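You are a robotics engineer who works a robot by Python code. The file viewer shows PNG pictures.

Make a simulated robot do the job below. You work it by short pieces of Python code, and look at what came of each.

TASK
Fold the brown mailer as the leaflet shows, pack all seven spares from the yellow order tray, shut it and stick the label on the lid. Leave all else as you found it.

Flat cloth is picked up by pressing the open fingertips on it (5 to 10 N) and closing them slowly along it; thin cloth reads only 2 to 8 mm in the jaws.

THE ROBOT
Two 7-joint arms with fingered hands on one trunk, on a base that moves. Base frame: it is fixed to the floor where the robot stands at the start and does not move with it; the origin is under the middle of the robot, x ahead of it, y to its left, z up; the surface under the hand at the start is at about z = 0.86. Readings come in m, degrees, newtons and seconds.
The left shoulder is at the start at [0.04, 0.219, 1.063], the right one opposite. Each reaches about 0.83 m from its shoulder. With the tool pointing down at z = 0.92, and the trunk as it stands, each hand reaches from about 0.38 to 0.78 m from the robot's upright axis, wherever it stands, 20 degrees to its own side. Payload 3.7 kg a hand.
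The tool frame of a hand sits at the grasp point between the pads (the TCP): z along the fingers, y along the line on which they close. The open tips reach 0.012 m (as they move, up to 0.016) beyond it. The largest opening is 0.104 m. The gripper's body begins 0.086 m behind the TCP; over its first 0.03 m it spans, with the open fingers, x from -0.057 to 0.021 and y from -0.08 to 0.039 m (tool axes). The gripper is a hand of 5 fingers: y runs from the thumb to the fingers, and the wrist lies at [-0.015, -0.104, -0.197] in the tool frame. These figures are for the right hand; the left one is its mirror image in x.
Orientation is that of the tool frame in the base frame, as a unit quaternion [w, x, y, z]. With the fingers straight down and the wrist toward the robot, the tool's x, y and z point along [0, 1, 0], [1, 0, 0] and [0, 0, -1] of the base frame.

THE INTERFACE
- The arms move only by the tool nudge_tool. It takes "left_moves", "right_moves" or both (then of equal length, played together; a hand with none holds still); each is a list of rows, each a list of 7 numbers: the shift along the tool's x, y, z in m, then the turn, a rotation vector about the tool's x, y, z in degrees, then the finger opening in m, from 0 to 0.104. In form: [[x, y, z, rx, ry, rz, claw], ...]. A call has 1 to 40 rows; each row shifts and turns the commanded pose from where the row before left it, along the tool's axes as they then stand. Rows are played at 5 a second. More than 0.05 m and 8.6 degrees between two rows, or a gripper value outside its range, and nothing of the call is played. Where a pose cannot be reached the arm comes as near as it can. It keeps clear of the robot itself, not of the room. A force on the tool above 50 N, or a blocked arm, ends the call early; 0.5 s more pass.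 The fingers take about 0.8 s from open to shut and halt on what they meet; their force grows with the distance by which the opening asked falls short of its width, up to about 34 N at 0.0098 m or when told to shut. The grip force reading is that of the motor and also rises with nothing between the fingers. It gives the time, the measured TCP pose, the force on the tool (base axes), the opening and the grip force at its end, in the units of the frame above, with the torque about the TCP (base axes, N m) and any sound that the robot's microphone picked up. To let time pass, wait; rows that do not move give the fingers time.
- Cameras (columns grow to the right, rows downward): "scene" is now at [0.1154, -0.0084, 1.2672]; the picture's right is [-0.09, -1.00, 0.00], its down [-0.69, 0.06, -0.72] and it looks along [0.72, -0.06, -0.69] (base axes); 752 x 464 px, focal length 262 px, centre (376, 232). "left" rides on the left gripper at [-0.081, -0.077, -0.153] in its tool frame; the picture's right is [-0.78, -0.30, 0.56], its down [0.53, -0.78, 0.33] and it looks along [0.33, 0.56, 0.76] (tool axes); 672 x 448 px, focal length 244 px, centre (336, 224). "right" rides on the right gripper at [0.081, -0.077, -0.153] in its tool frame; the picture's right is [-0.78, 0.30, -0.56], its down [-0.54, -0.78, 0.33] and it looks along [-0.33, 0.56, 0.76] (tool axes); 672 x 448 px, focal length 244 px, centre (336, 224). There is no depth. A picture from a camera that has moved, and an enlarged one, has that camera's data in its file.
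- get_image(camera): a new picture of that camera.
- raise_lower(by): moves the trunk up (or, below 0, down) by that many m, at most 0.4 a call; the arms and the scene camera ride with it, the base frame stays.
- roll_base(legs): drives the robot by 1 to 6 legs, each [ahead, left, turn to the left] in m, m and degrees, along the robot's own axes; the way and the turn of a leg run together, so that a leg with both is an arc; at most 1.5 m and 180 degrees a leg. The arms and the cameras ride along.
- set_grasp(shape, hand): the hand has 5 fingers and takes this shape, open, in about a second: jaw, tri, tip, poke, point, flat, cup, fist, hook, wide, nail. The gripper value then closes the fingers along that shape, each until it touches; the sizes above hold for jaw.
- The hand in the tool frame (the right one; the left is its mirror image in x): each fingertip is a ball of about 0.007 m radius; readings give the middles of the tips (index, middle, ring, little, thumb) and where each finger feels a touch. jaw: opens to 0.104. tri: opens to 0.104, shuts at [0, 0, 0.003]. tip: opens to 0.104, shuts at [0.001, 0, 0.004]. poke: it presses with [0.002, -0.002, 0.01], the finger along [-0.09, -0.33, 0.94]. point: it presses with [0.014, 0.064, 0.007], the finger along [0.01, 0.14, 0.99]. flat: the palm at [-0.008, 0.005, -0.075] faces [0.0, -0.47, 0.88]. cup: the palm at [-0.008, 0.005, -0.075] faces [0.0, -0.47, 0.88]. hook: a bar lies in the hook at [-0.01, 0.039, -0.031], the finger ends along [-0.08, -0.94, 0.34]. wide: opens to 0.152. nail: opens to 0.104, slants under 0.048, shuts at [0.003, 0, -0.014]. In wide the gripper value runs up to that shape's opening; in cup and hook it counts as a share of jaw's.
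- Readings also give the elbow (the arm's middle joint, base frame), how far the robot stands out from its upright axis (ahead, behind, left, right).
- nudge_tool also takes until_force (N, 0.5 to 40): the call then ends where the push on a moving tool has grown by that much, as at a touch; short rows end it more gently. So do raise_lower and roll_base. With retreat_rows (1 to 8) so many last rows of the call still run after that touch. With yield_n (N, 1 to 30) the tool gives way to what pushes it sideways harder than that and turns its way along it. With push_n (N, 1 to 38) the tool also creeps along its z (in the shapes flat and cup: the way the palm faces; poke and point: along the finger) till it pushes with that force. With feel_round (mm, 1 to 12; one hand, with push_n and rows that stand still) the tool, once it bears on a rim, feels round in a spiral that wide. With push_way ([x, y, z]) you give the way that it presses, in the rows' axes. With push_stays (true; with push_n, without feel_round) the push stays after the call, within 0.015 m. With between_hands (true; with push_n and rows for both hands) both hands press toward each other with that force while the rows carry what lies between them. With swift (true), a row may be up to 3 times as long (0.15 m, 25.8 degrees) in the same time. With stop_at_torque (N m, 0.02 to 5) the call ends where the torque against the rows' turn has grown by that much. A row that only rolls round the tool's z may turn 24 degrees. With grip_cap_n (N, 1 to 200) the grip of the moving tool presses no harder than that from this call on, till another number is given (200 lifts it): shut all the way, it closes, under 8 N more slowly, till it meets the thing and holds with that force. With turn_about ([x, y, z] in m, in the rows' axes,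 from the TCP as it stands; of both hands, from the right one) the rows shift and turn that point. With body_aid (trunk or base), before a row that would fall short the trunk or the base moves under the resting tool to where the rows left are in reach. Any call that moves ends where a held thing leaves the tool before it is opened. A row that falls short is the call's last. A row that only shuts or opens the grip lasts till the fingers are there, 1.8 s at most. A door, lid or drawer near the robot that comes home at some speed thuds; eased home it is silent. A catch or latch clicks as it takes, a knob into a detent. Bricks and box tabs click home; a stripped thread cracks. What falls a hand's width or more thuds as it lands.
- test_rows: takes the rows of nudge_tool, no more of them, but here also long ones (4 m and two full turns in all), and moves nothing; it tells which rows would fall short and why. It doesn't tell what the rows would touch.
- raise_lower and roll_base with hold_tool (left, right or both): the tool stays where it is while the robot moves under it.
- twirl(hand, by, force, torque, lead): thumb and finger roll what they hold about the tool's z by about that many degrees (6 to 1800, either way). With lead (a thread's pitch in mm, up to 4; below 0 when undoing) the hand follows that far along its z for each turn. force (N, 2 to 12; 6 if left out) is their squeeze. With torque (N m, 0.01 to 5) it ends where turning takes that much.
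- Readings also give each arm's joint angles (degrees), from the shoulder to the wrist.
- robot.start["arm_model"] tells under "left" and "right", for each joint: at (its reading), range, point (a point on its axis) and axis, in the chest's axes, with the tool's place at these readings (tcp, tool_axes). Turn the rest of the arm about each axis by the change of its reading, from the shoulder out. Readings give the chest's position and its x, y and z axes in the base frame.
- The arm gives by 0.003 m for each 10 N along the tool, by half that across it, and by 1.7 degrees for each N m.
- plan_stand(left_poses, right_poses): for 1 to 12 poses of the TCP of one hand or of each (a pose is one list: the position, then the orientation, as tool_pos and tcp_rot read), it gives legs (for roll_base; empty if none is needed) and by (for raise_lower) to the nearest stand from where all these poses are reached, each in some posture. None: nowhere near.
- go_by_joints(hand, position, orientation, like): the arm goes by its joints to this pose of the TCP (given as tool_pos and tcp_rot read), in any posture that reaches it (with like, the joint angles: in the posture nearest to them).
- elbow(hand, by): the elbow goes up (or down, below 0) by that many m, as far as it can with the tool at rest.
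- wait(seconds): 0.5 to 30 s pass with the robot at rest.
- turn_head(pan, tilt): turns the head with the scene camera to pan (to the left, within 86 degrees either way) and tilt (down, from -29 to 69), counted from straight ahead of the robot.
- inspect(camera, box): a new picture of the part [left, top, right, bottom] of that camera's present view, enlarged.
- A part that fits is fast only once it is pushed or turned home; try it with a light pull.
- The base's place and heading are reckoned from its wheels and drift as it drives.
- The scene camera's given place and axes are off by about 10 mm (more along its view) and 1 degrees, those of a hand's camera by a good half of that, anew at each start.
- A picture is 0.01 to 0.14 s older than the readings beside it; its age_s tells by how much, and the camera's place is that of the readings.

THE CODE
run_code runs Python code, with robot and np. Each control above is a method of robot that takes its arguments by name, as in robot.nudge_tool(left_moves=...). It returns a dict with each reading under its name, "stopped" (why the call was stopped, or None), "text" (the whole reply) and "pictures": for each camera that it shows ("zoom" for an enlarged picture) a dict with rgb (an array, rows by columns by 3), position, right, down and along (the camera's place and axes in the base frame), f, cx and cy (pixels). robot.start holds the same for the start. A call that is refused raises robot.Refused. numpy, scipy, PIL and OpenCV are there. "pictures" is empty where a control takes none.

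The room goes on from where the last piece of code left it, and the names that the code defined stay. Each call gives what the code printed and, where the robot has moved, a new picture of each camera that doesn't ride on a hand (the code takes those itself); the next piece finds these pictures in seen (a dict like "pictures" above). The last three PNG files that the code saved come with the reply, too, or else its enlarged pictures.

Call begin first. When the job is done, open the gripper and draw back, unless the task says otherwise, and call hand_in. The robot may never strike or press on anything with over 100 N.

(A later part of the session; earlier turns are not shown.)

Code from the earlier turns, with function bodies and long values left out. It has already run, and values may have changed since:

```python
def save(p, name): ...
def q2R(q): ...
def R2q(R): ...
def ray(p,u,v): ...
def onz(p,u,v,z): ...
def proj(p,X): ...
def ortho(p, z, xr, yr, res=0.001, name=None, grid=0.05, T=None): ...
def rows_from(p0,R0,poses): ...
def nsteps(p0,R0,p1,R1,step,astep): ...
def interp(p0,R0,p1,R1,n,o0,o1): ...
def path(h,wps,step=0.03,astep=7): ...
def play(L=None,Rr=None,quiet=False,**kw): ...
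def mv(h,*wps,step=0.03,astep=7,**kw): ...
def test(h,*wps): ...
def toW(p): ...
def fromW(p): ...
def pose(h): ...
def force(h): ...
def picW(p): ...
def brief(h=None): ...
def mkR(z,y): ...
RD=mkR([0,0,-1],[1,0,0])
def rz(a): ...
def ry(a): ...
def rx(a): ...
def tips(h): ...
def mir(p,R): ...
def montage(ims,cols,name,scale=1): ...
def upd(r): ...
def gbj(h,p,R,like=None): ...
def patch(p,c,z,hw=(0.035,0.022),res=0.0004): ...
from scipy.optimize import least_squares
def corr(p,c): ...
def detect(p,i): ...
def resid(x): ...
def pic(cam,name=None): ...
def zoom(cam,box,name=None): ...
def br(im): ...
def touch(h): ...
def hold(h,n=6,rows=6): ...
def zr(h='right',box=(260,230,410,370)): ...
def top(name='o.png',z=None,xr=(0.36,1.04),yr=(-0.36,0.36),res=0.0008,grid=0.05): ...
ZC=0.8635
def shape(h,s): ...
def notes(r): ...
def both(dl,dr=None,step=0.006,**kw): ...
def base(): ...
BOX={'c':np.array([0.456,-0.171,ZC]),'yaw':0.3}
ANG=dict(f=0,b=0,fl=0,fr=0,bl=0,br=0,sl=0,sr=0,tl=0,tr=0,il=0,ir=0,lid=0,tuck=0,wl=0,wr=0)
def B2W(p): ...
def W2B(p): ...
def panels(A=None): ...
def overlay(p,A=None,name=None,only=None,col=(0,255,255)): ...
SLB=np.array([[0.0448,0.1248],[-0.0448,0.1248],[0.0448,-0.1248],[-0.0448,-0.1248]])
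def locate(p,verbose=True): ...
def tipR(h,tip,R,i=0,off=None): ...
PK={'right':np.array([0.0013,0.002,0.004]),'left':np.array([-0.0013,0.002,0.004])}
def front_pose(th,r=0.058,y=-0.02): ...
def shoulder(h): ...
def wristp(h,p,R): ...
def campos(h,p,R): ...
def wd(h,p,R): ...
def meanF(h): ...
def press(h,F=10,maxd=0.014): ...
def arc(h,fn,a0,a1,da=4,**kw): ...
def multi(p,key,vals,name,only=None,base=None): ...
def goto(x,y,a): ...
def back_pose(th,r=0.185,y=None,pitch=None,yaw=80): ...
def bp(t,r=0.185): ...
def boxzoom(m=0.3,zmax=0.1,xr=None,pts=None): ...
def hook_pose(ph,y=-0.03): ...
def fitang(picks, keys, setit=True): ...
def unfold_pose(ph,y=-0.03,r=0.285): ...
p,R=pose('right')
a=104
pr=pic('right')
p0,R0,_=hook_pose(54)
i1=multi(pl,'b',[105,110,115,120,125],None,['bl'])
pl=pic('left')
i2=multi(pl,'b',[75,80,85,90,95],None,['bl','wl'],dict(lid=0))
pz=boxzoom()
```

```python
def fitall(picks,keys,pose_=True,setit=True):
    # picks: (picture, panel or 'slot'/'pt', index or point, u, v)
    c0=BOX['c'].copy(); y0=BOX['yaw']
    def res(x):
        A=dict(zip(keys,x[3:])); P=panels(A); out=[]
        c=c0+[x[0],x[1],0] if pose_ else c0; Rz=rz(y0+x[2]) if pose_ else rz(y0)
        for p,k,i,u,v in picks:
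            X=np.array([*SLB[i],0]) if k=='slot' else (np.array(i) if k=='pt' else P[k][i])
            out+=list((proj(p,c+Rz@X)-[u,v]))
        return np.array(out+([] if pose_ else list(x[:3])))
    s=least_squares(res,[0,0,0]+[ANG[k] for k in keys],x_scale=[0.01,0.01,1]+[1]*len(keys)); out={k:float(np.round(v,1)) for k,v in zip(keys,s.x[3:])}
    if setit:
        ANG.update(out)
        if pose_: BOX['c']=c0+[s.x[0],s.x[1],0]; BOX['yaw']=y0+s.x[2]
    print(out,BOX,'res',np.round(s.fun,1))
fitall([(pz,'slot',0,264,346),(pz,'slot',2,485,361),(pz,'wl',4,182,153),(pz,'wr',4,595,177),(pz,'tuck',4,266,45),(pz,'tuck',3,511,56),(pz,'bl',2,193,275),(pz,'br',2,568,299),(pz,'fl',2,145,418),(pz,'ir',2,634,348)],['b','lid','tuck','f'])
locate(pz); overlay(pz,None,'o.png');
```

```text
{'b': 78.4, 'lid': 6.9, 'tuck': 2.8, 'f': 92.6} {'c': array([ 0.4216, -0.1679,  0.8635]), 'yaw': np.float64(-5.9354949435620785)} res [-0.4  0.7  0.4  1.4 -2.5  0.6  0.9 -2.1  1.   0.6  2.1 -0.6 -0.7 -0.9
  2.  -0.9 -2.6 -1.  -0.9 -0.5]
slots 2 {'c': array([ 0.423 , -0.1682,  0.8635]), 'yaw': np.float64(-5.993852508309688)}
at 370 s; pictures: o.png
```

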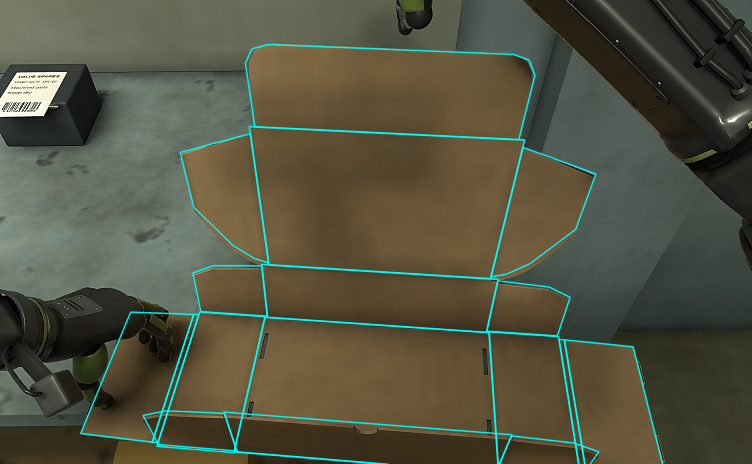

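```python
p,R=pose('right')
Rv=rz(10)@ry(-20)@RD
e=B2W([-0.080,-0.265,0]); print(e)
t0=e+[-0.025,0,-0.012]
wps=[(p+[0,0,0.06],R),([0.50,-0.45,1.22],Rv),([0.36,-0.47,1.0],Rv),(tipR('right',t0+[0,0,0.05],Rv,off=PK['right']),Rv),(tipR('right',t0,Rv,off=PK['right']),Rv)]
print([round(wd('right',*w[:2]),3) for w in wps]); test('right',*wps)
```

```text
[ 0.3157 -0.4234  0.8635]
[np.float64(0.495), np.float64(0.368), np.float64(0.229), np.float64(0.208), np.float64(0.248)]
right hand would fall short: row 4, 5 (row 4: joint 4 at its end (1 is at the shoulder); short by 0.128 m and 0.0 degrees; another posture of the arm reaches the last pose; with body_aid the robot looks for a place from which the rows are in reach)
right fingertips at the last pose, as now bent (base frame): [[0.386, -0.501, 0.851], [0.37, -0.52, 0.896], [0.37, -0.537, 0.903], [0.371, -0.55, 0.908], [0.367, -0.505, 0.891]]
at 370 s; pictures: scene
```

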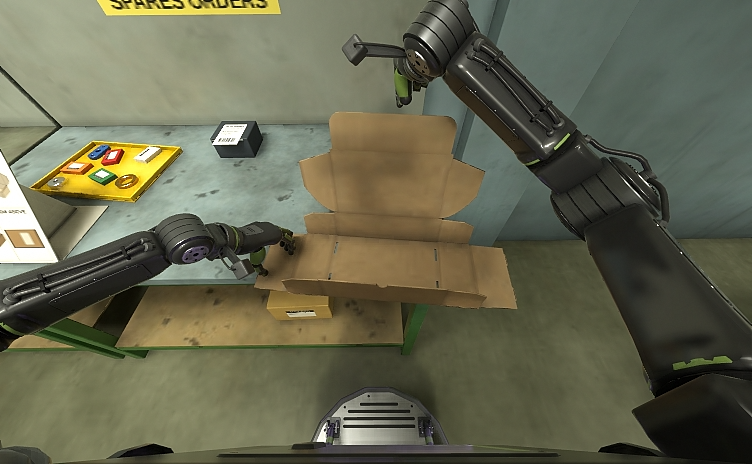

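```python
mv('right',(p+[0,0,0.06],R),([0.58,-0.47,1.22],RD),([0.52,-0.52,1.08],RD),step=0.03)
r=upd(robot.roll_base(legs=[[-0.13,0,0]],hold_tool='left')); notes(r); print(base()); brief()
pz=boxzoom(); locate(pz); overlay(pz,None,'o.png');
```

```text
right p [ 0.5187 -0.5195  1.0793] z [ 0.  0. -1.] y [1. 0. 0.] F [-0.3 -0.8  0.1] op 0.0 gf 0.2 J [ 58  61 -34 101  62 -86  25]
[-0.1376 -0.1492 -0.9   ]
left p [0.4394 0.0841 0.8736] z [ 0.01 -0.   -1.  ] y [ 0.82 -0.57  0.01] F [ 0.1  3.1 10.2] op 0.0575 gf 0.6 J [ 57  50 -66  85  71 -48  -3]
right p [ 0.3871 -0.5166  1.0786] z [ 0.  0. -1.] y [1. 0. 0.] F [ 0.8 -0.5 -0.2] op 0.0 gf 0.1 J [ 58  61 -34 102  62 -86  25]
slots 2 {'c': array([ 0.423 , -0.1675,  0.8635]), 'yaw': np.float64(-5.8638541569146785)}
at 378 s; pictures: scene, o.png
```

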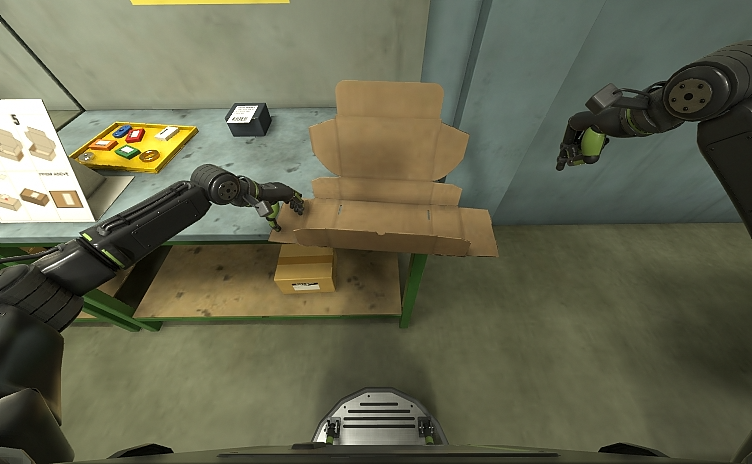

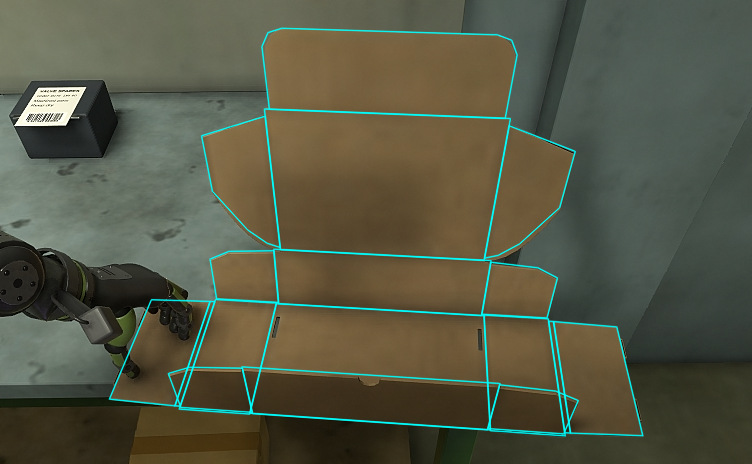

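```python
Rv=rz(15)@ry(-20)@RD
e=B2W([-0.080,-0.268,0]); t0=e+[-0.028,0,-0.012]
wps=[(tipR('right',t0+[0,0,0.12],Rv,off=PK['right']),Rv),(tipR('right',t0,Rv,off=PK['right']),Rv)]
print([round(wd('right',*w[:2]),3) for w in wps])
mv('right',*wps,step=0.02)
p,R=pose('right')
mv('right',(p+[0.075,0.0,0],R),step=0.005); print(touch('right'),meanF('right'))
p,R=pose('right')
mv('right',(p+[-0.02,0.0,0],R),(p+[-0.03,-0.02,0.14],R),step=0.02)
BOX['yaw']=0; BOX['c']=np.array([0.45,-0.172,ZC])
pz=boxzoom(); locate(pz); overlay(pz,None,'o.png');
```

```text
[np.float64(0.271), np.float64(0.33)]
right p [ 0.2851 -0.4273  0.8563] z [ 0.33  0.08 -0.94] y [0.91 0.24 0.34] F [0.2 1.  0.5] op 0.0 gf 0.1 J [  1  72 -36 124   2 -31  65]
right p [ 0.3601 -0.4263  0.8567] z [ 0.33  0.08 -0.94] y [0.91 0.24 0.34] F [ 0.2  0.7 -0.6] op 0.0 gf 0.1 J [ 22  64 -47 111  17 -30  50]
None [-0.01  0.01  0.03]
right p [ 0.33   -0.4484  0.9974] z [ 0.33  0.08 -0.94] y [0.91 0.24 0.34] F [-0.1 -0.3 -0.1] op 0.0 gf 0.1 J [ 30  83 -41 127  42 -38  46]
slots 2 {'c': array([ 0.4479, -0.1652,  0.8635]), 'yaw': np.float64(-0.5977752831883509)}
at 388 s; pictures: scene, o.png
```

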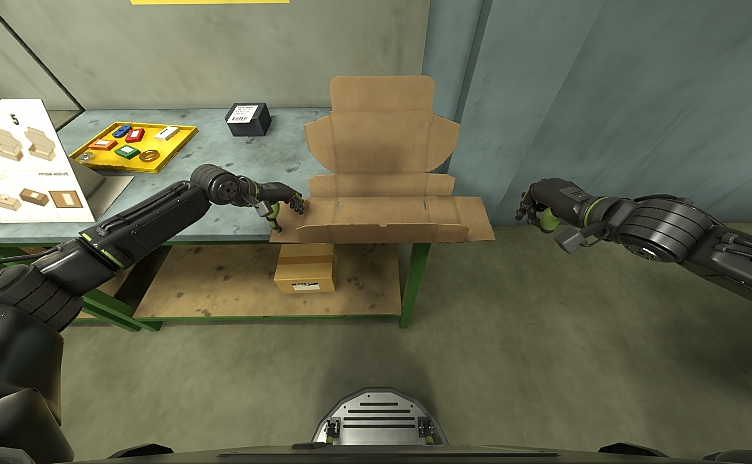

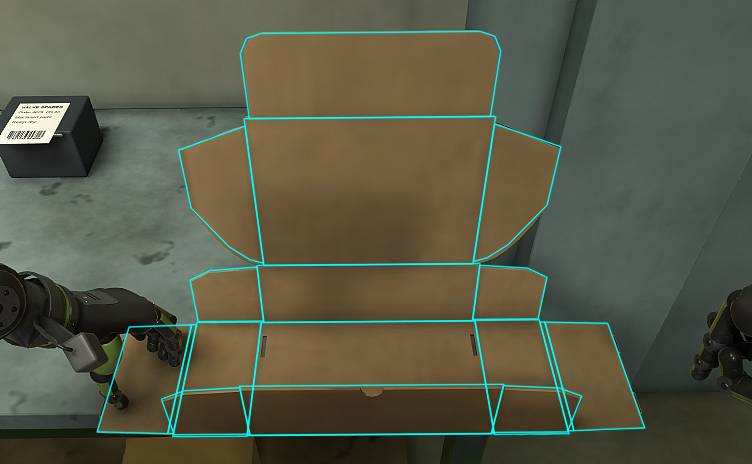

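```python
E=panels()['tuck'][3]; ph0=np.degrees(np.arctan2(E[2],E[0]-0.085)); print('chord',ph0,np.hypot(E[2],E[0]-0.085))
def hook_pose(ph,y=-0.03):
    t=np.radians(ph); d=np.array([np.cos(t),0,np.sin(t)]); n=np.array([-np.sin(t),0,np.cos(t)])
    r=np.interp(ph,[48,90,139],[0.307,0.296,0.292]); off=np.interp(ph,[48,90,139],[0.022,0.010,0.0085])
    tip=B2W(np.array([0.085,y,-0.0012])+r*d-off*n)
    pitch=np.interp(ph,[80,100,139],[20,12,0]); yaw=np.interp(ph,[85,139],[0,30])
    R=rz(yaw)@ry(-pitch)@RD
    return (tipR('right',tip,R,off=PK['right']),R,0.0)
p0,R0,_=hook_pose(ph0-2)
pre=[([0.42,-0.45,1.16],ry(-15)@RD,0),([0.50,-0.38,1.22],R0,0),(p0+[0,0,0.06],R0,0)]
test('right',*pre,*[hook_pose(t) for t in(ph0-2,100,120,133)])
mv('right',*pre,step=0.03)
mv('right',(p0,R0,0),step=0.006,until_force=1.5); print(touch('right'))
pr=pic('right'); overlay(pr,None,'r.png');
```

```text
chord 84.27941847567884 0.3164041633813078
every row is in reach
right fingertips at the last pose, as now bent (base frame): [[0.39, -0.271, 1.083], [0.392, -0.284, 1.133], [0.399, -0.298, 1.14], [0.405, -0.309, 1.146], [0.384, -0.271, 1.127]]
right p [ 0.5801 -0.1956  1.2193] z [ 0.33  0.01 -0.94] y [0.94 0.01 0.33] F [-0.6 -0.7 -0.3] op 0.0 gf 0.1 J [ 91   5 -53  57  32 -77  39]
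right p [ 0.5805 -0.1983  1.1801] z [ 0.33  0.   -0.94] y [ 0.94 -0.    0.33] F [0.7 0.7 0.9] op 0.0 gf 0.0 J [ 86   7 -55  62  29 -76  42]
STOPPED stopped in row 9 (right hand): the force on the tool changed by as much as was asked; the commanded pose now lies on the row's line, as far along as the tool got
[[0.0014, -0.0026, 0.0081], None, None, None, None]
at 396 s; pictures: scene, r.png
```

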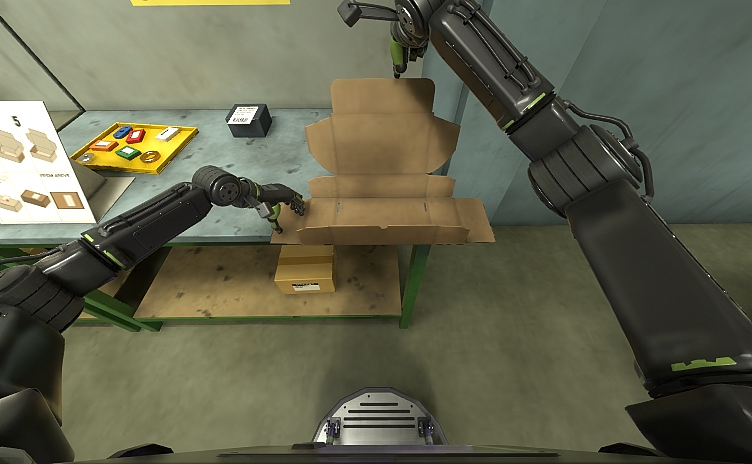

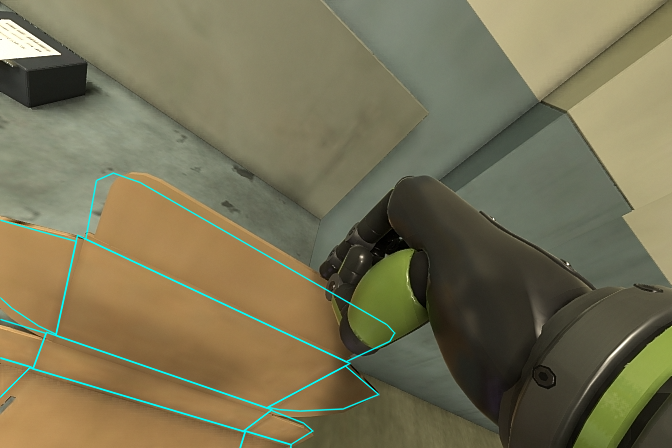

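```python
p,R=pose('right'); mv('right',(p+[0.0,0,0.02],R),step=0.01); upd(robot.wait(seconds=1))
pr=pic('right'); overlay(pr,None,'r.png'); pl=pic('left'); overlay(pl,None,'l.png'); pz=boxzoom(); overlay(pz,None,'o.png');
```

```text
right p [ 0.5802 -0.1978  1.1984] z [ 0.33  0.   -0.94] y [ 0.94 -0.    0.33] F [-0.   0.3  0.2] op 0.0 gf 0.0 J [ 88   6 -54  60  30 -77  41]
at 397 s; pictures: scene, r.png, l.png, o.png
```

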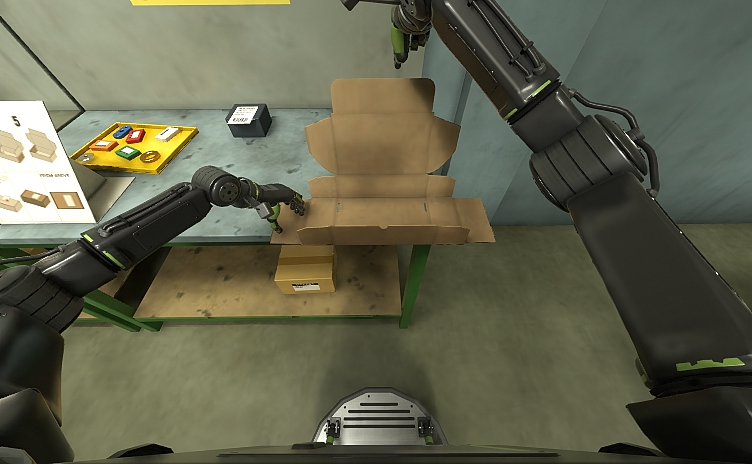

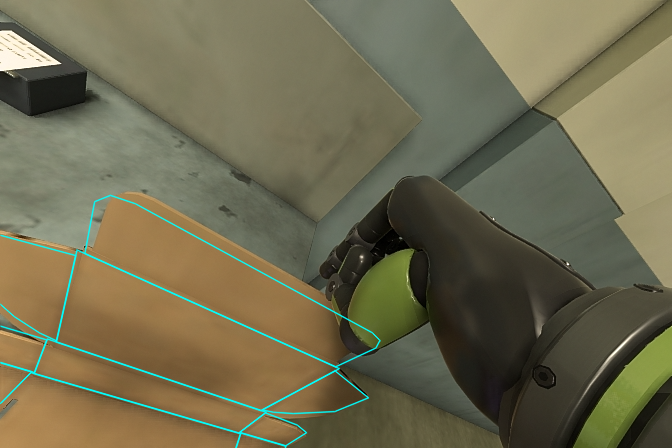

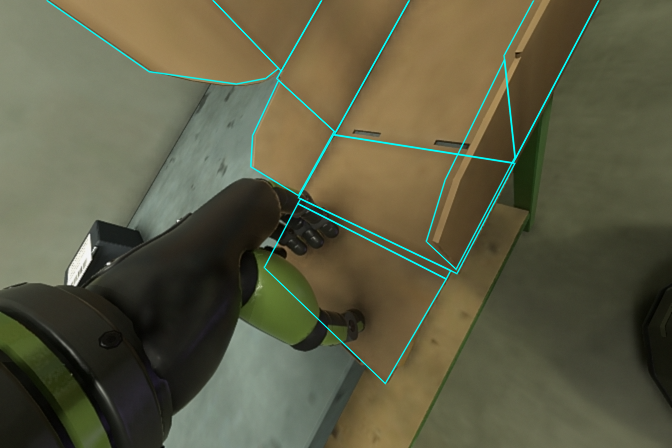

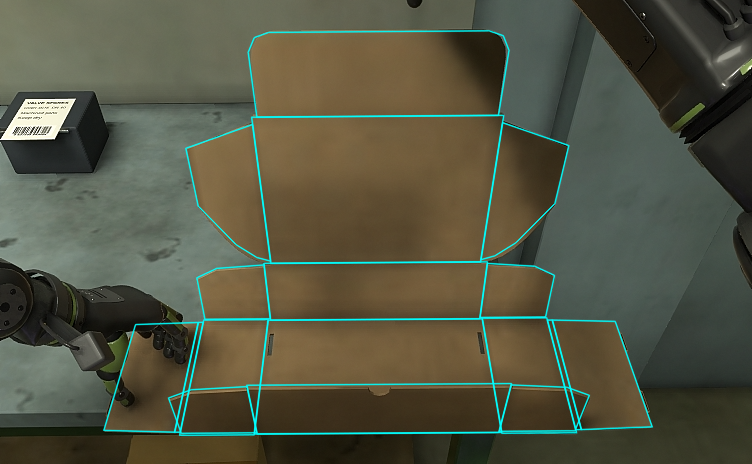

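```python
ANG.update(tuck=-10,f=88)
p0,R0,_=hook_pose(78.5)
mv('right',(p0+[0,0,0.04],R0,0),step=0.02)
r=mv('right',(p0,R0,0),step=0.006,until_force=1.5); print(touch('right'))
if not r['stopped']:
    arc('right',hook_pose,78.5,131,da=2.5); print(meanF('right'),touch('right'))
    pl=pic('left'); i1=multi(pl,'b',[105,110,115,120,125],None,['bl'])
    arc('right',hook_pose,131,79,da=3); print(meanF('right'),touch('right'))
    pl=pic('left'); i2=multi(pl,'b',[75,80,85,90,95],None,['bl','wl']); montage([i1,i2],2,'m.png')
    pz=boxzoom(); locate(pz); multi(pz,'b',[80,85,90,95],'o.png',['wl','wr','bl','br']);
```

```text
right p [ 0.601  -0.1997  1.1968] z [ 0.34  0.   -0.94] y [0.94 0.01 0.34] F [-1.1 -0.5 -1. ] op 0.0 gf 0.1 J [ 90   4 -54  52  30 -72  38]
right p [ 0.603  -0.1986  1.1559] z [ 0.34 -0.   -0.94] y [ 0.94 -0.    0.34] F [ 0.1 -0.3  0.7] op 0.0 gf 0.1 J [ 85   5 -55  55  27 -70  41]
None
[ 0.59 -0.11  0.29] [[0.004, -0.0048, 0.0065], None, None, None, None]
[-0.    0.14 -0.21] None
slots 2 {'c': array([ 0.4464, -0.1655,  0.8635]), 'yaw': np.float64(-0.82853856729293)}
at 412 s; pictures: scene, m.png, o.png
```

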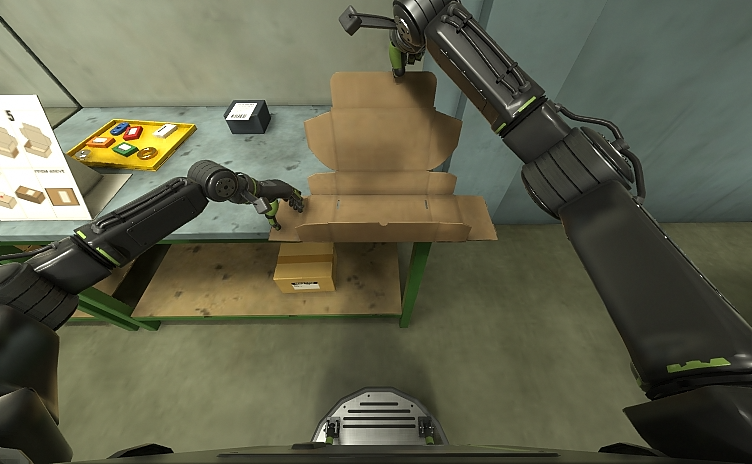

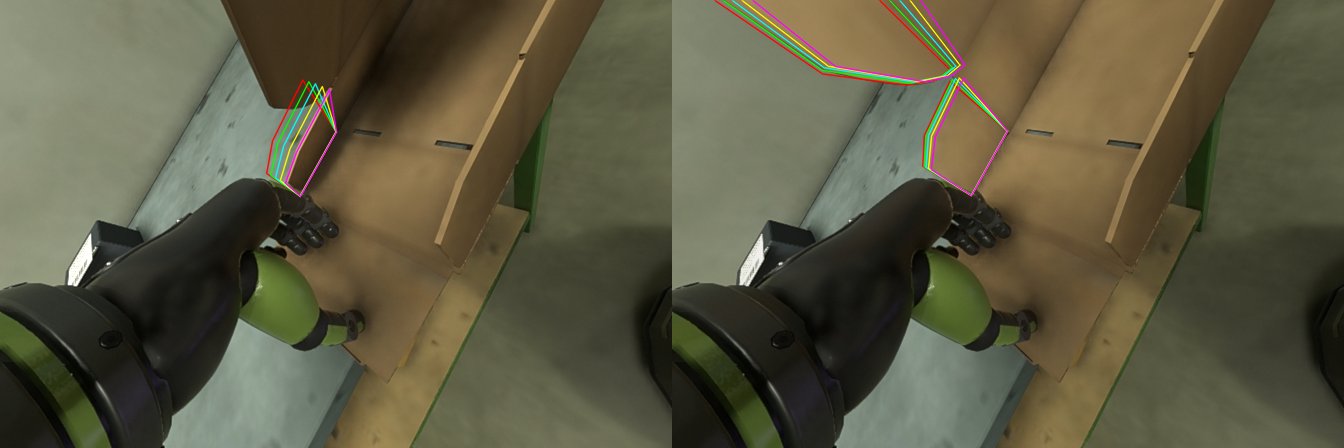

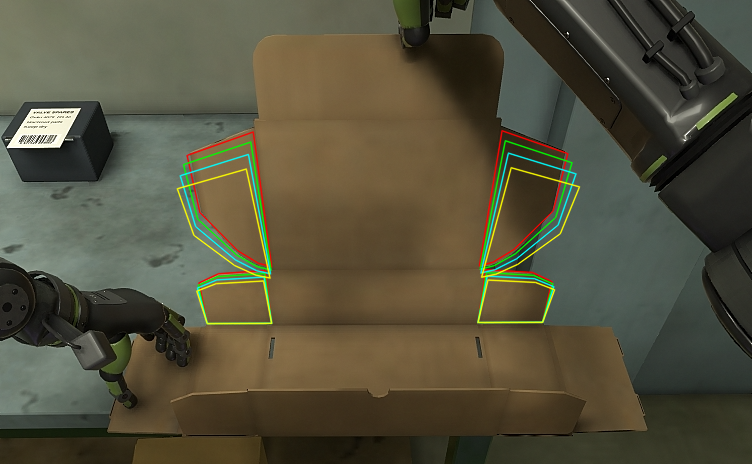

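```python
def hook2(ph):
    p,R,o=hook_pose(ph); tip=p+R@PK['right']+[0,0,0.006]; R=rz(np.interp(ph,[85,139],[0,30]))@ry(-np.interp(ph,[80,100,139],[12,5,0]))@RD
    return (tipR('right',tip,R,off=PK['right']),R,0.0)
arc('right',hook_pose,79,95,da=2.5); 
test('right',*[hook2(t) for t in (100,124,100,88)])
arc('right',hook2,95,124,da=2.5); print(meanF('right'),touch('right'))
pl=pic('left'); i1=multi(pl,'b',[105,110,115,120,125],None,['bl'])
for k,t in enumerate((100,96,93,90)):
    arc('right',hook2,(124,100,96,93)[k],t,da=3); F=meanF('right'); print(t,F,touch('right'))
    if touch('right') is None and t<100: break
p,R=pose('right'); mv('right',(p+[0.002,0,0.04],R),step=0.01)
upd(robot.wait(seconds=1))
pl=pic('left'); i2=multi(pl,'b',[75,80,85,90,95],None,['bl','wl']); montage([i1,i2],2,'m.png')
pz=boxzoom(); locate(pz); multi(pz,'b',[80,85,90,95],'o.png',['wl','wr','bl','br']);
```

```text
every row is in reach
right fingertips at the last pose, as now bent (base frame): [[0.603, -0.234, 1.166], [0.592, -0.247, 1.215], [0.592, -0.264, 1.222], [0.591, -0.276, 1.228], [0.591, -0.232, 1.209]]
[0.51 0.03 0.1 ] [[0.0041, -0.0049, 0.006], None, None, None, None]
100 [-0.68 -0.2   0.33] None
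96 [ 0.05  0.04 -0.29] None
right p [ 0.5088 -0.1987  1.2073] z [ 0.11  0.01 -0.99] y [0.99 0.1  0.11] F [ 0.4  0.7 -0.9] op 0.0 gf 0.0 J [ 90   8 -49  67  42 -94  35]
slots 2 {'c': array([ 0.4466, -0.1655,  0.8635]), 'yaw': np.float64(-0.8296621302486417)}
at 424 s; pictures: scene, m.png, o.png
```

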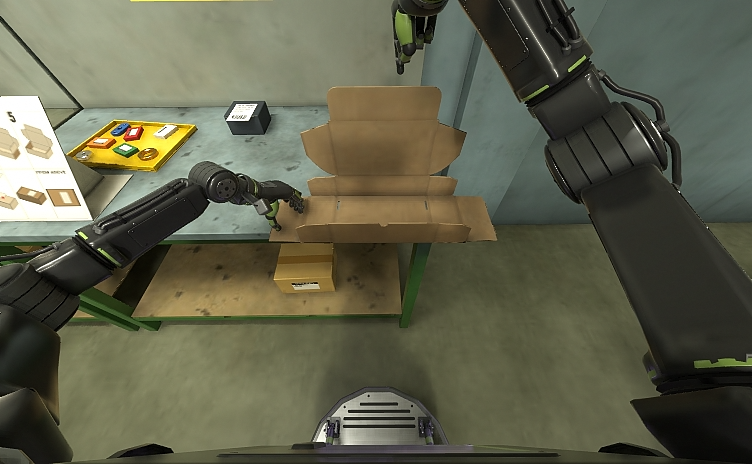

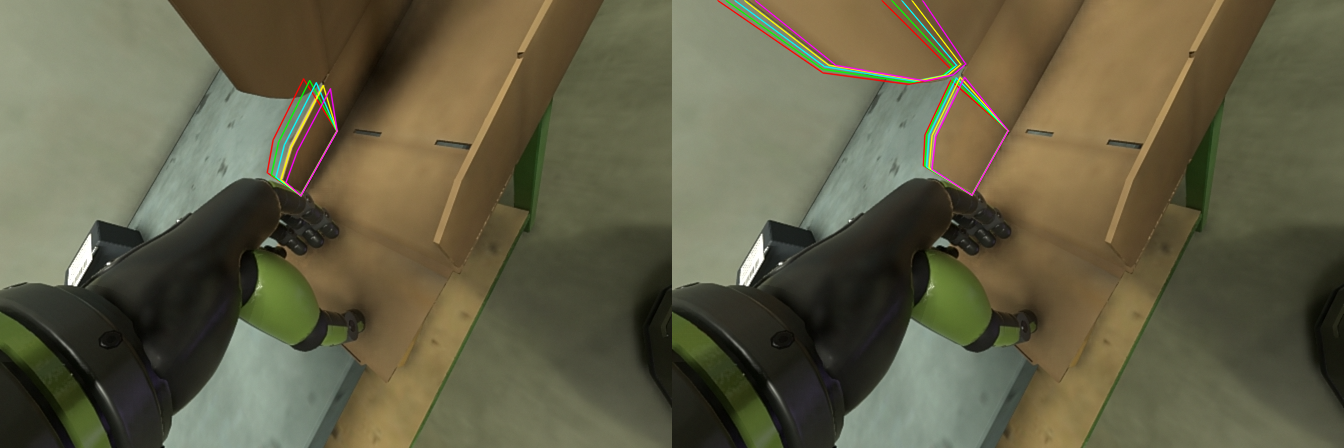

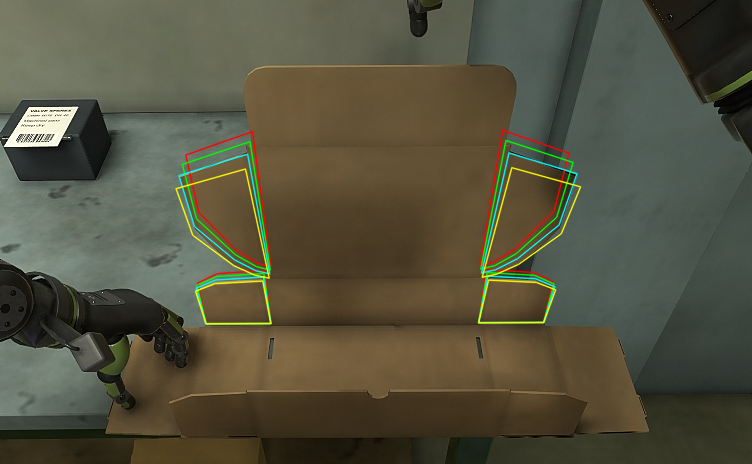

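```python
pr=pic('right'); ANG.update(b=89,lid=5,tuck=-5)
fitall([(pz,'slot',0,271.5,348),(pz,'slot',2,480,347.5),(pz,'wl',4,180,176),(pz,'wr',4,577,174),(pz,'tuck',4,270,67),(pz,'tuck',3,495,66),(pz,'bl',2,196,291),(pz,'br',2,556,291),(pz,'fl',2,170,402),(pz,'fr',2,587,402),(pz,'ir',2,621,327),(pz,'ir',1,648,431),(pz,'il',1,106,433),(pl,'bl',2,259,167),(pl,'fl',2,436,240),(pl,'wl',3,157,68)],['b','lid','tuck','f'])
overlay(pz,None,'o.png'); overlay(pl,None,'l.png'); overlay(pr,None,'r.png');
```

```text
{'b': 94.1, 'lid': 0.4, 'tuck': 3.2, 'f': 89.9} {'c': array([ 0.4465, -0.1665,  0.8635]), 'yaw': np.float64(-0.8963725177476803)} res [ 0.2  0.3  0.5  0.3  0.1 -0.9  1.3 -0.5 -6.2 -0.7  4.4 -0.9  0.6 -0.4
  0.5 -1.5 -0.6  0.3  1.7 -0.7 -7.3  0.1  2.4  0.3  0.1 -0.6  0.8  0.8
 -1.2  2.5  1.3 -4.7]
at 424 s; pictures: o.png, l.png, r.png
```

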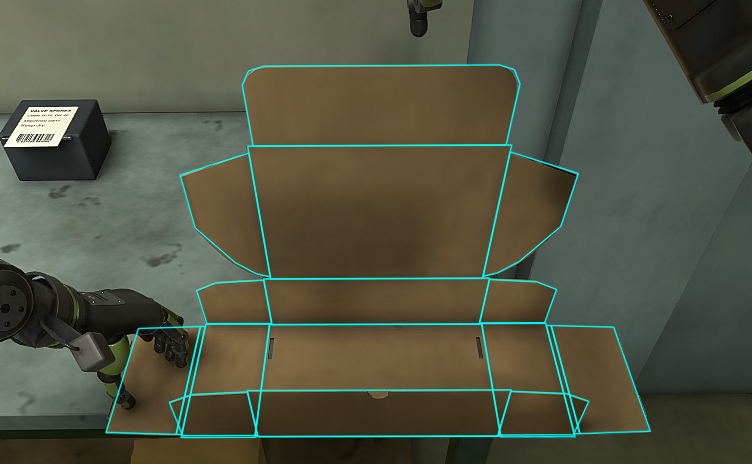

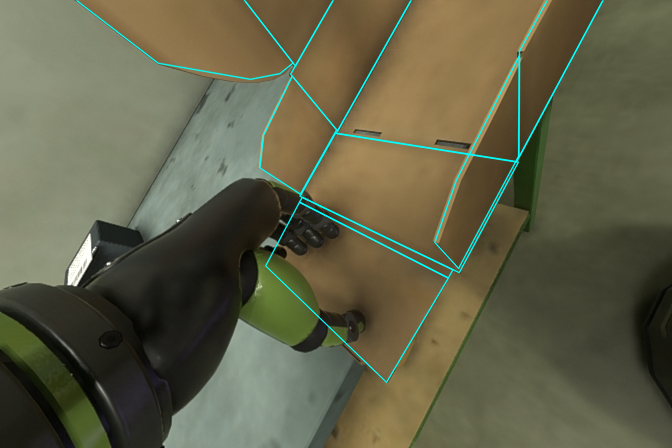

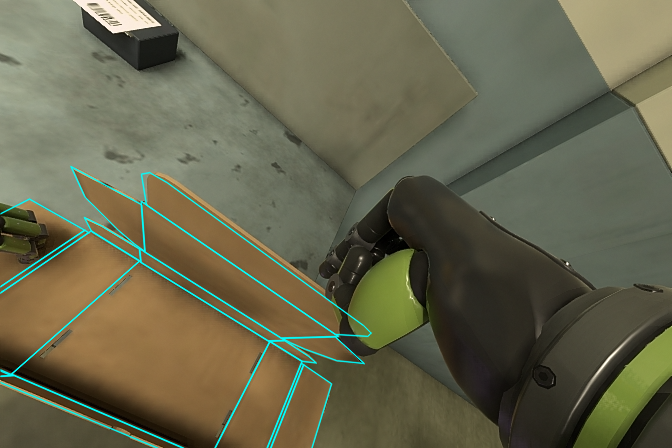

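```python
ANG.update(b=94,lid=0,tuck=-3)
def unfold_pose(ph,y=-0.03,r=0.225):
    t=np.radians(ph); d=np.array([np.cos(t),0,np.sin(t)]); n=np.array([-np.sin(t),0,np.cos(t)])
    tip=B2W(np.array([0.085,y,0])+r*d+0.0085*n)
    R=rz(15)@ry(-65)@RD
    return (tipR('right',tip,R,off=PK['right']),R,0.0)
p,R=pose('right'); p0,R0,_=unfold_pose(101)
print(wd('right',p0,R0))
mv('right',([0.45,-0.2,1.215],ry(-20)@RD),([0.45,-0.2,1.15],rz(10)@ry(-40)@RD),(p0,R0),step=0.025)
arc('right',unfold_pose,101,85,da=1.5); print(touch('right'))
arc('right',unfold_pose,85,101,da=3)
upd(robot.wait(seconds=1))
pl=pic('left'); multi(pl,'b',[80,85,90,95],'l.png',['bl','wl']); pz=boxzoom(); multi(pz,'b',[80,85,90,95],'o.png',['wl','wr','bl','br']);
```

```text
0.39442270249105005
right p [ 0.4756 -0.2001  1.0828] z [ 0.87  0.24 -0.42] y [0.41 0.11 0.91] F [-1.  -0.2 -0.1] op 0.0 gf 0.0 J [ 45  31 -59 108 -38 -45  83]
None
at 432 s; pictures: scene, l.png, o.png
```

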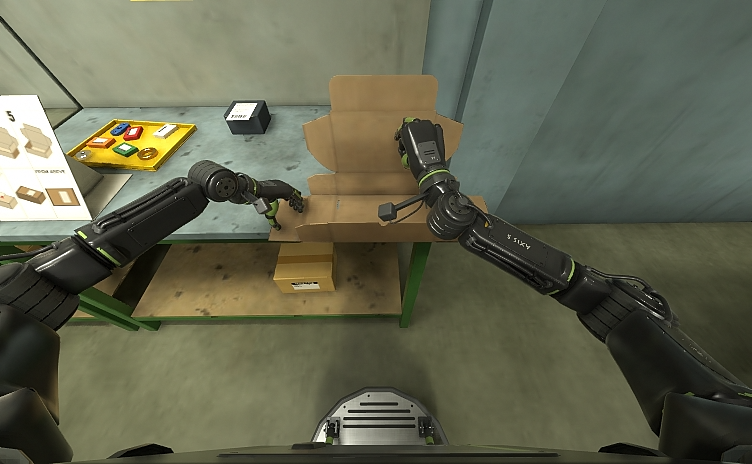

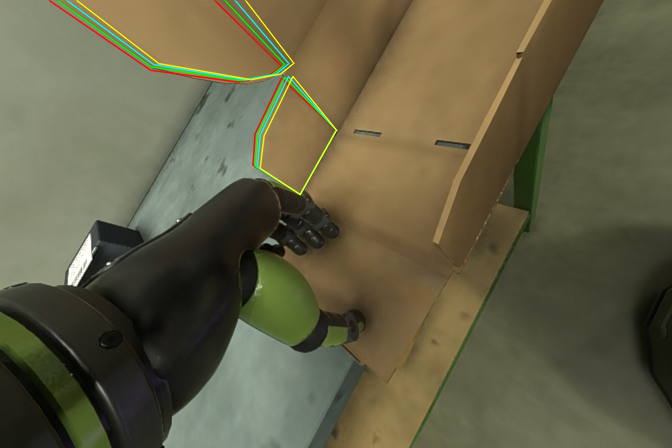

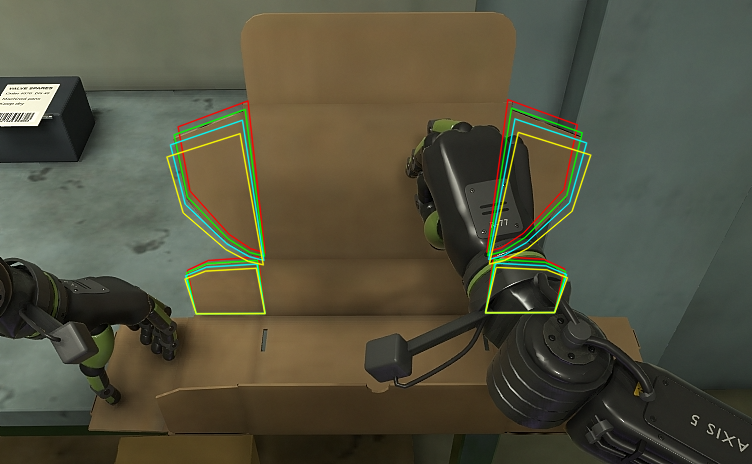

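```python
p0,R0,_=hook2(78)
mv('right',([0.45,-0.2,1.15],rz(10)@ry(-40)@RD),([0.46,-0.2,1.22],ry(-15)@RD),(p0+[0,0,0.045],R0),step=0.025)
r=mv('right',(p0,R0,0),step=0.006,until_force=1.5); print(touch('right'))
if not r['stopped']:
    arc('right',hook2,78,120,da=2.5); print(meanF('right'),touch('right'))
    arc('right',hook2,120,91,da=3)
    p,R=pose('right'); mv('right',(p+[0.002,0,0.04],R),step=0.01)
    upd(robot.wait(seconds=1))
    pl=pic('left'); multi(pl,'b',[80,85,90,95],'l.png',['bl','wl']); pz=boxzoom(); locate(pz); multi(pz,'b',[80,85,90,95],'o.png',['wl','wr','bl','br']);
```

```text
right p [ 0.605  -0.1996  1.2057] z [ 0.21  0.   -0.98] y [ 0.98 -0.    0.21] F [ 0.6 -0.1  1.3] op 0.0 gf 0.1 J [ 98  -4 -51  31  36 -72  28]
right p [ 0.6027 -0.2019  1.162 ] z [ 0.2  -0.   -0.98] y [ 0.98 -0.01  0.2 ] F [-0.1 -0.4 -0.4] op 0.0 gf 0.1 J [ 95   2 -64  40  45 -70  36]
None
[0.04 0.18 0.33] None
right p [ 0.5368 -0.2005  1.2074] z [ 0.14  0.01 -0.99] y [0.99 0.06 0.14] F [ 0.3 -0.2  0.3] op 0.0 gf 0.1 J [ 97   9 -62  59  50 -84  39]
slots 2 {'c': array([ 0.4456, -0.1657,  0.8635]), 'yaw': np.float64(-0.943785411452018)}
at 448 s; pictures: scene, l.png, o.png
```

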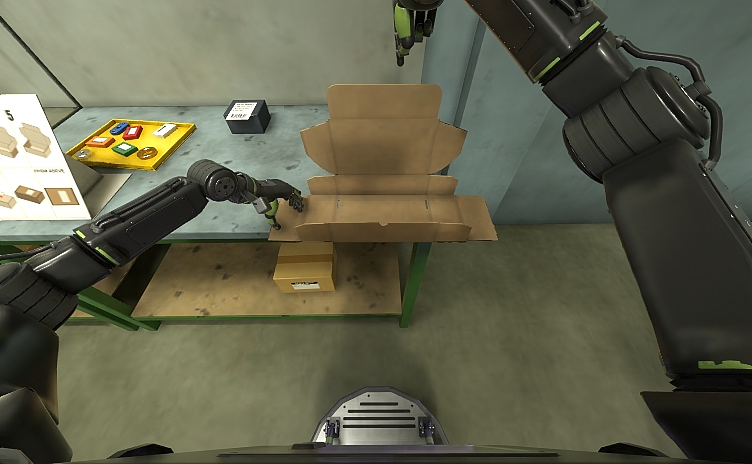

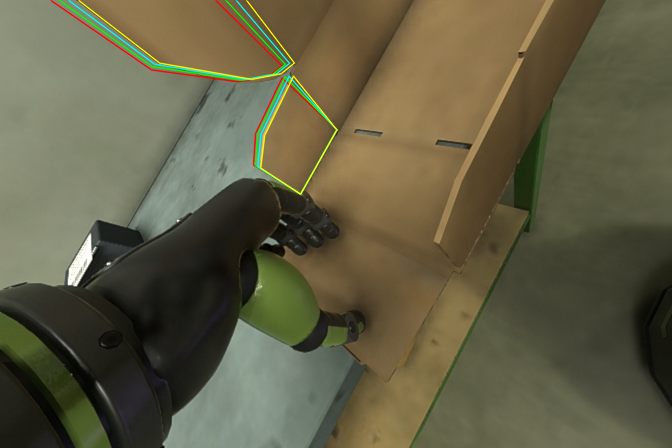

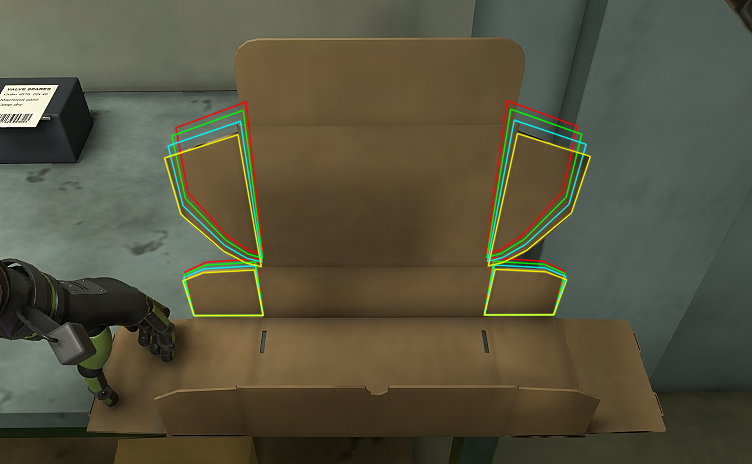

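```python
p0,R0,_=unfold_pose(101)
mv('right',([0.45,-0.2,1.215],ry(-20)@RD),([0.45,-0.2,1.15],rz(10)@ry(-40)@RD),(p0,R0),step=0.025)
upd(robot.wait(seconds=0.5))
arc('right',unfold_pose,101,91,da=1); print(W2B(tips('right')[0]))
arc('right',unfold_pose,91,101,da=3)
mv('right',([0.42,-0.3,1.10],rz(15)@ry(-40)@RD),([0.40,-0.47,1.06],RD),step=0.025)
upd(robot.wait(seconds=1))
pl=pic('left'); multi(pl,'b',[80,85,90,95],'l.png',['bl','wl']); pz=boxzoom(); locate(pz); multi(pz,'b',[80,85,90,95],'o.png',['wl','wr','bl','br']);
```

```text
right p [ 0.4743 -0.1983  1.0814] z [ 0.87  0.24 -0.43] y [0.41 0.11 0.9 ] F [ 0.1 -0.4  0.5] op 0.0 gf 0.0 J [ 55  34 -73 108 -40 -52  94]
[ 0.0724 -0.0295  0.2248]
right p [ 0.3995 -0.4702  1.0596] z [-0.  0. -1.] y [ 1.  0. -0.] F [-1.   0.4  0.2] op 0.0 gf 0.1 J [ 86  64 -76 104  68 -71  40]
slots 2 {'c': array([ 0.4457, -0.1655,  0.8635]), 'yaw': np.float64(-1.082989008224937)}
at 460 s; pictures: scene, l.png, o.png
```

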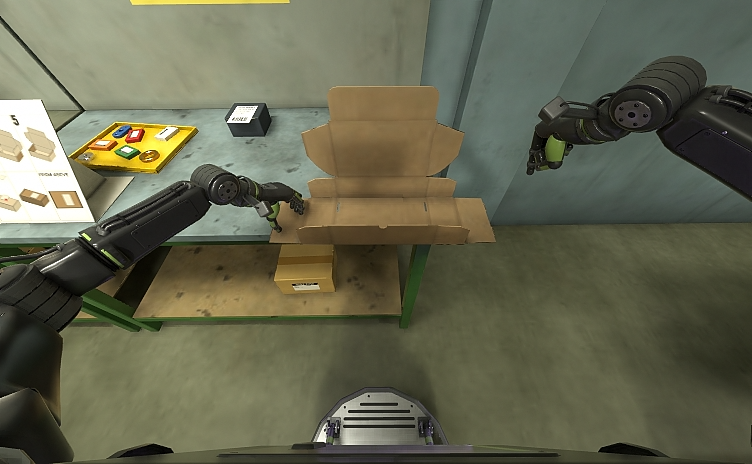

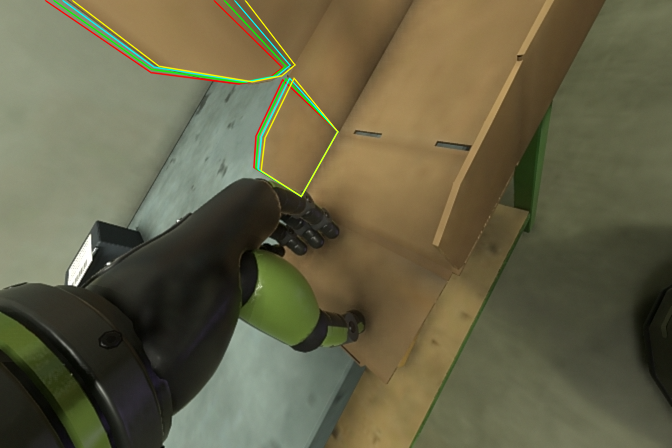

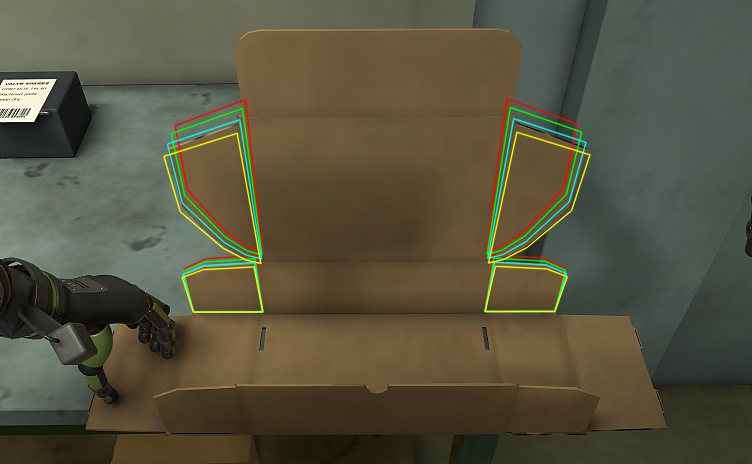

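```python
ANG.update(b=91.5,lid=0,tuck=-3,f=90)
def lift(h,dz=0.04,d=(0,0),R=None,op=None):
    p,R0=pose(h); tgt=p+[d[0],d[1],dz]
    for k in range(3):
        r=mv(h,(tgt,R if R is not None else R0,op),step=0.01,quiet=True)
        if not r['stopped'] and np.linalg.norm(pose(h)[0]-tgt)<0.003: break
    brief(h)
lift('left',0.05)
mv('left',([0.37,0.12,1.06],rz(-30)@RD,0.09),step=0.025)
mv('right',([0.38,-0.47,1.10],rz(20)@RD,0),step=0.025)
r=upd(robot.raise_lower(by=-0.08)); notes(r)
goto(-0.01,-0.165,0); brief(); print(shoulder('left'),shoulder('right'))
pz=boxzoom(); locate(pz); overlay(pz,None,'o.png');
```

```text
left p [0.4402 0.0853 0.925 ] z [ 0.01 -0.   -1.  ] y [ 0.82 -0.57  0.01] F [0.3 0.1 0.6] op 0.0599 gf 0.0 J [ 61  52 -65  89  73 -54  -1]
left p [0.3677 0.1214 1.0613] z [ 0. -0. -1.] y [ 0.87 -0.5   0.  ] F [-0.5  0.1  0.9] op 0.0896 gf 0.1 J [ 73  66 -59 108  81 -70  10]
right p [ 0.3801 -0.4695  1.1011] z [-0.  0. -1.] y [ 0.94  0.34 -0.  ] F [-0.8  0.1 -0.3] op 0.0 gf 0.2 J [ 88  68 -71 101  85 -71  13]
base [-0.0066 -0.1628  0.3   ] None
left p [0.4924 0.1145 0.9791] z [-0.  0. -1.] y [ 0.87 -0.49 -0.  ] F [ 0.  -0.5 -0.2] op 0.0896 gf 0.1 J [ 72  66 -59 108  81 -70  10]
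right p [ 0.5138 -0.4769  1.0195] z [-0.  0. -1.] y [ 0.93  0.36 -0.  ] F [0.2 0.8 0.9] op 0.0 gf 0.1 J [ 89  68 -73 101  85 -70  13]
[0.0332 0.0566 1.1327] [ 0.0346 -0.3814  1.1327]
slots 2 {'c': array([ 0.4453, -0.166 ,  0.8635]), 'yaw': np.float64(-0.9934025098287216)}
at 468 s; pictures: scene, o.png
```

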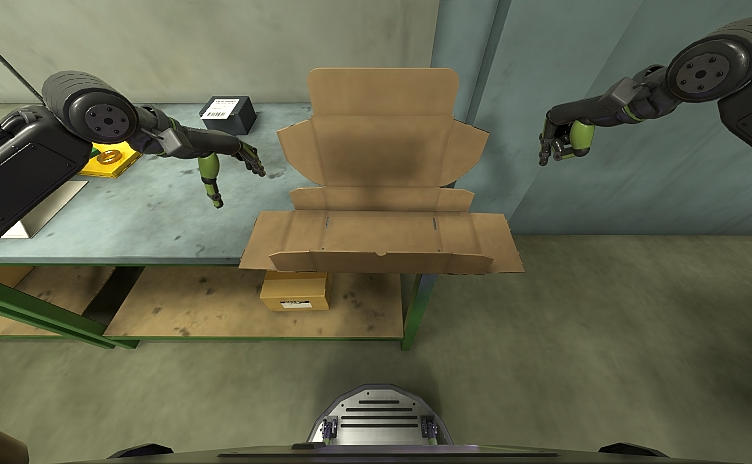

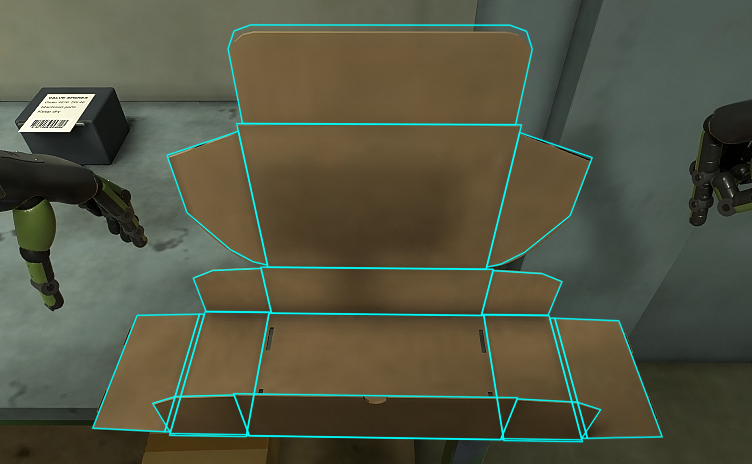

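```python
def Rb(yaw,pitch=0,roll=0): return rz(BOX['yaw']+yaw)@ry(-pitch)@rx(roll)@RD
def ear_pose(side,which,al,r=0.062,z=0.023,pitch=45):
    s=1 if side=='left' else -1; f=1 if which=='b' else -1; t=np.radians(al)
    H=np.array([f*0.0855,s*0.128,z]); d=np.array([-f*np.sin(t),s*np.cos(t),0]); o=np.array([f*np.cos(t),s*np.sin(t),0])
    tip=B2W(H+r*d+0.009*o)
    yaw=np.interp(al,[0,90,130],[88,75,60]) if which=='b' else np.interp(al,[0,60,130],[55,75,88])
    R=Rb(-s*yaw,pitch)
    return (tipR(side,tip,R,off=PK[side]),R,0.0)
RH=Rb(-80,0.5); ph=B2W([-0.005,0.02,0])
wl=[(B2W([-0.02,0.2,0.16]),Rb(-55),0.09),(ph+[0,0,0.14],RH,0.09),(ph+[0,0,0.028],RH,0.09)]
test('left',*wl)
mv('left',*wl,step=0.025)
mv('left',(ph+[0,0,0.002],RH,0.09),step=0.004,until_force=3)
press('left',16); print(W2B(tips('left')))
p0,R0,_=ear_pose('right','b',-12)
pre=[(p0+[0,-0.06,0.08],R0,0),(p0+[0,-0.04,0.01],R0,0),(p0,R0,0)]
print([round(wd('right',*w[:2]),3) for w in pre+[ear_pose('right',w,t) for w in 'bf' for t in(0,45,90,130)]])
test('right',*pre,*[ear_pose('right','b',t) for t in(0,45,90,130)])
```

```text
every row is in reach
left fingertips at the last pose, as now bent (base frame): [[0.495, -0.257, 0.889], [0.511, -0.251, 0.889], [0.526, -0.246, 0.892], [0.541, -0.241, 0.909], [0.466, -0.156, 0.889]]
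left p [ 0.4395 -0.1472  0.8933] z [ 0.   -0.01 -1.  ] y [ 0.15 -0.99  0.01] F [-0.2 -0.6 -0.2] op 0.0896 gf 0.0 J [ 67  32 -68 102  84 -66 -18]
left p [ 0.4411 -0.1448  0.8738] z [ 0.   -0.01 -1.  ] y [ 0.16 -0.99  0.01] F [-0.1  0.3  0. ] op 0.0896 gf 0.0 J [ 65  32 -69 101  83 -64 -20]
STOPPED stopped in row 7 (left hand): the force on the tool changed by as much as was asked; the commanded pose now lies on the row's line, as far along as the tool got
press left d 0.0092 F [-1.32  0.93 14.58] z [ 0.4411 -0.1476  0.8731] [False, True, False, False, True]
[[-0.002  -0.0303  0.006 ]
 [ 0.0149 -0.0302  0.007 ]
 [ 0.0309 -0.0279  0.0094]
 [ 0.0466 -0.0246  0.0277]
 [-0.014   0.0694  0.0048]]
[np.float64(0.586), np.float64(0.594), np.float64(0.583), np.float64(0.573), np.float64(0.506), np.float64(0.449), np.float64(0.396), np.float64(0.312), np.float64(0.388), np.float64(0.428), np.float64(0.434)]
every row is in reach
right fingertips at the last pose, as now bent (base frame): [[0.54, -0.313, 0.887], [0.536, -0.354, 0.918], [0.549, -0.367, 0.922], [0.558, -0.376, 0.925], [0.524, -0.344, 0.915]]
at 480 s; pictures: scene
```

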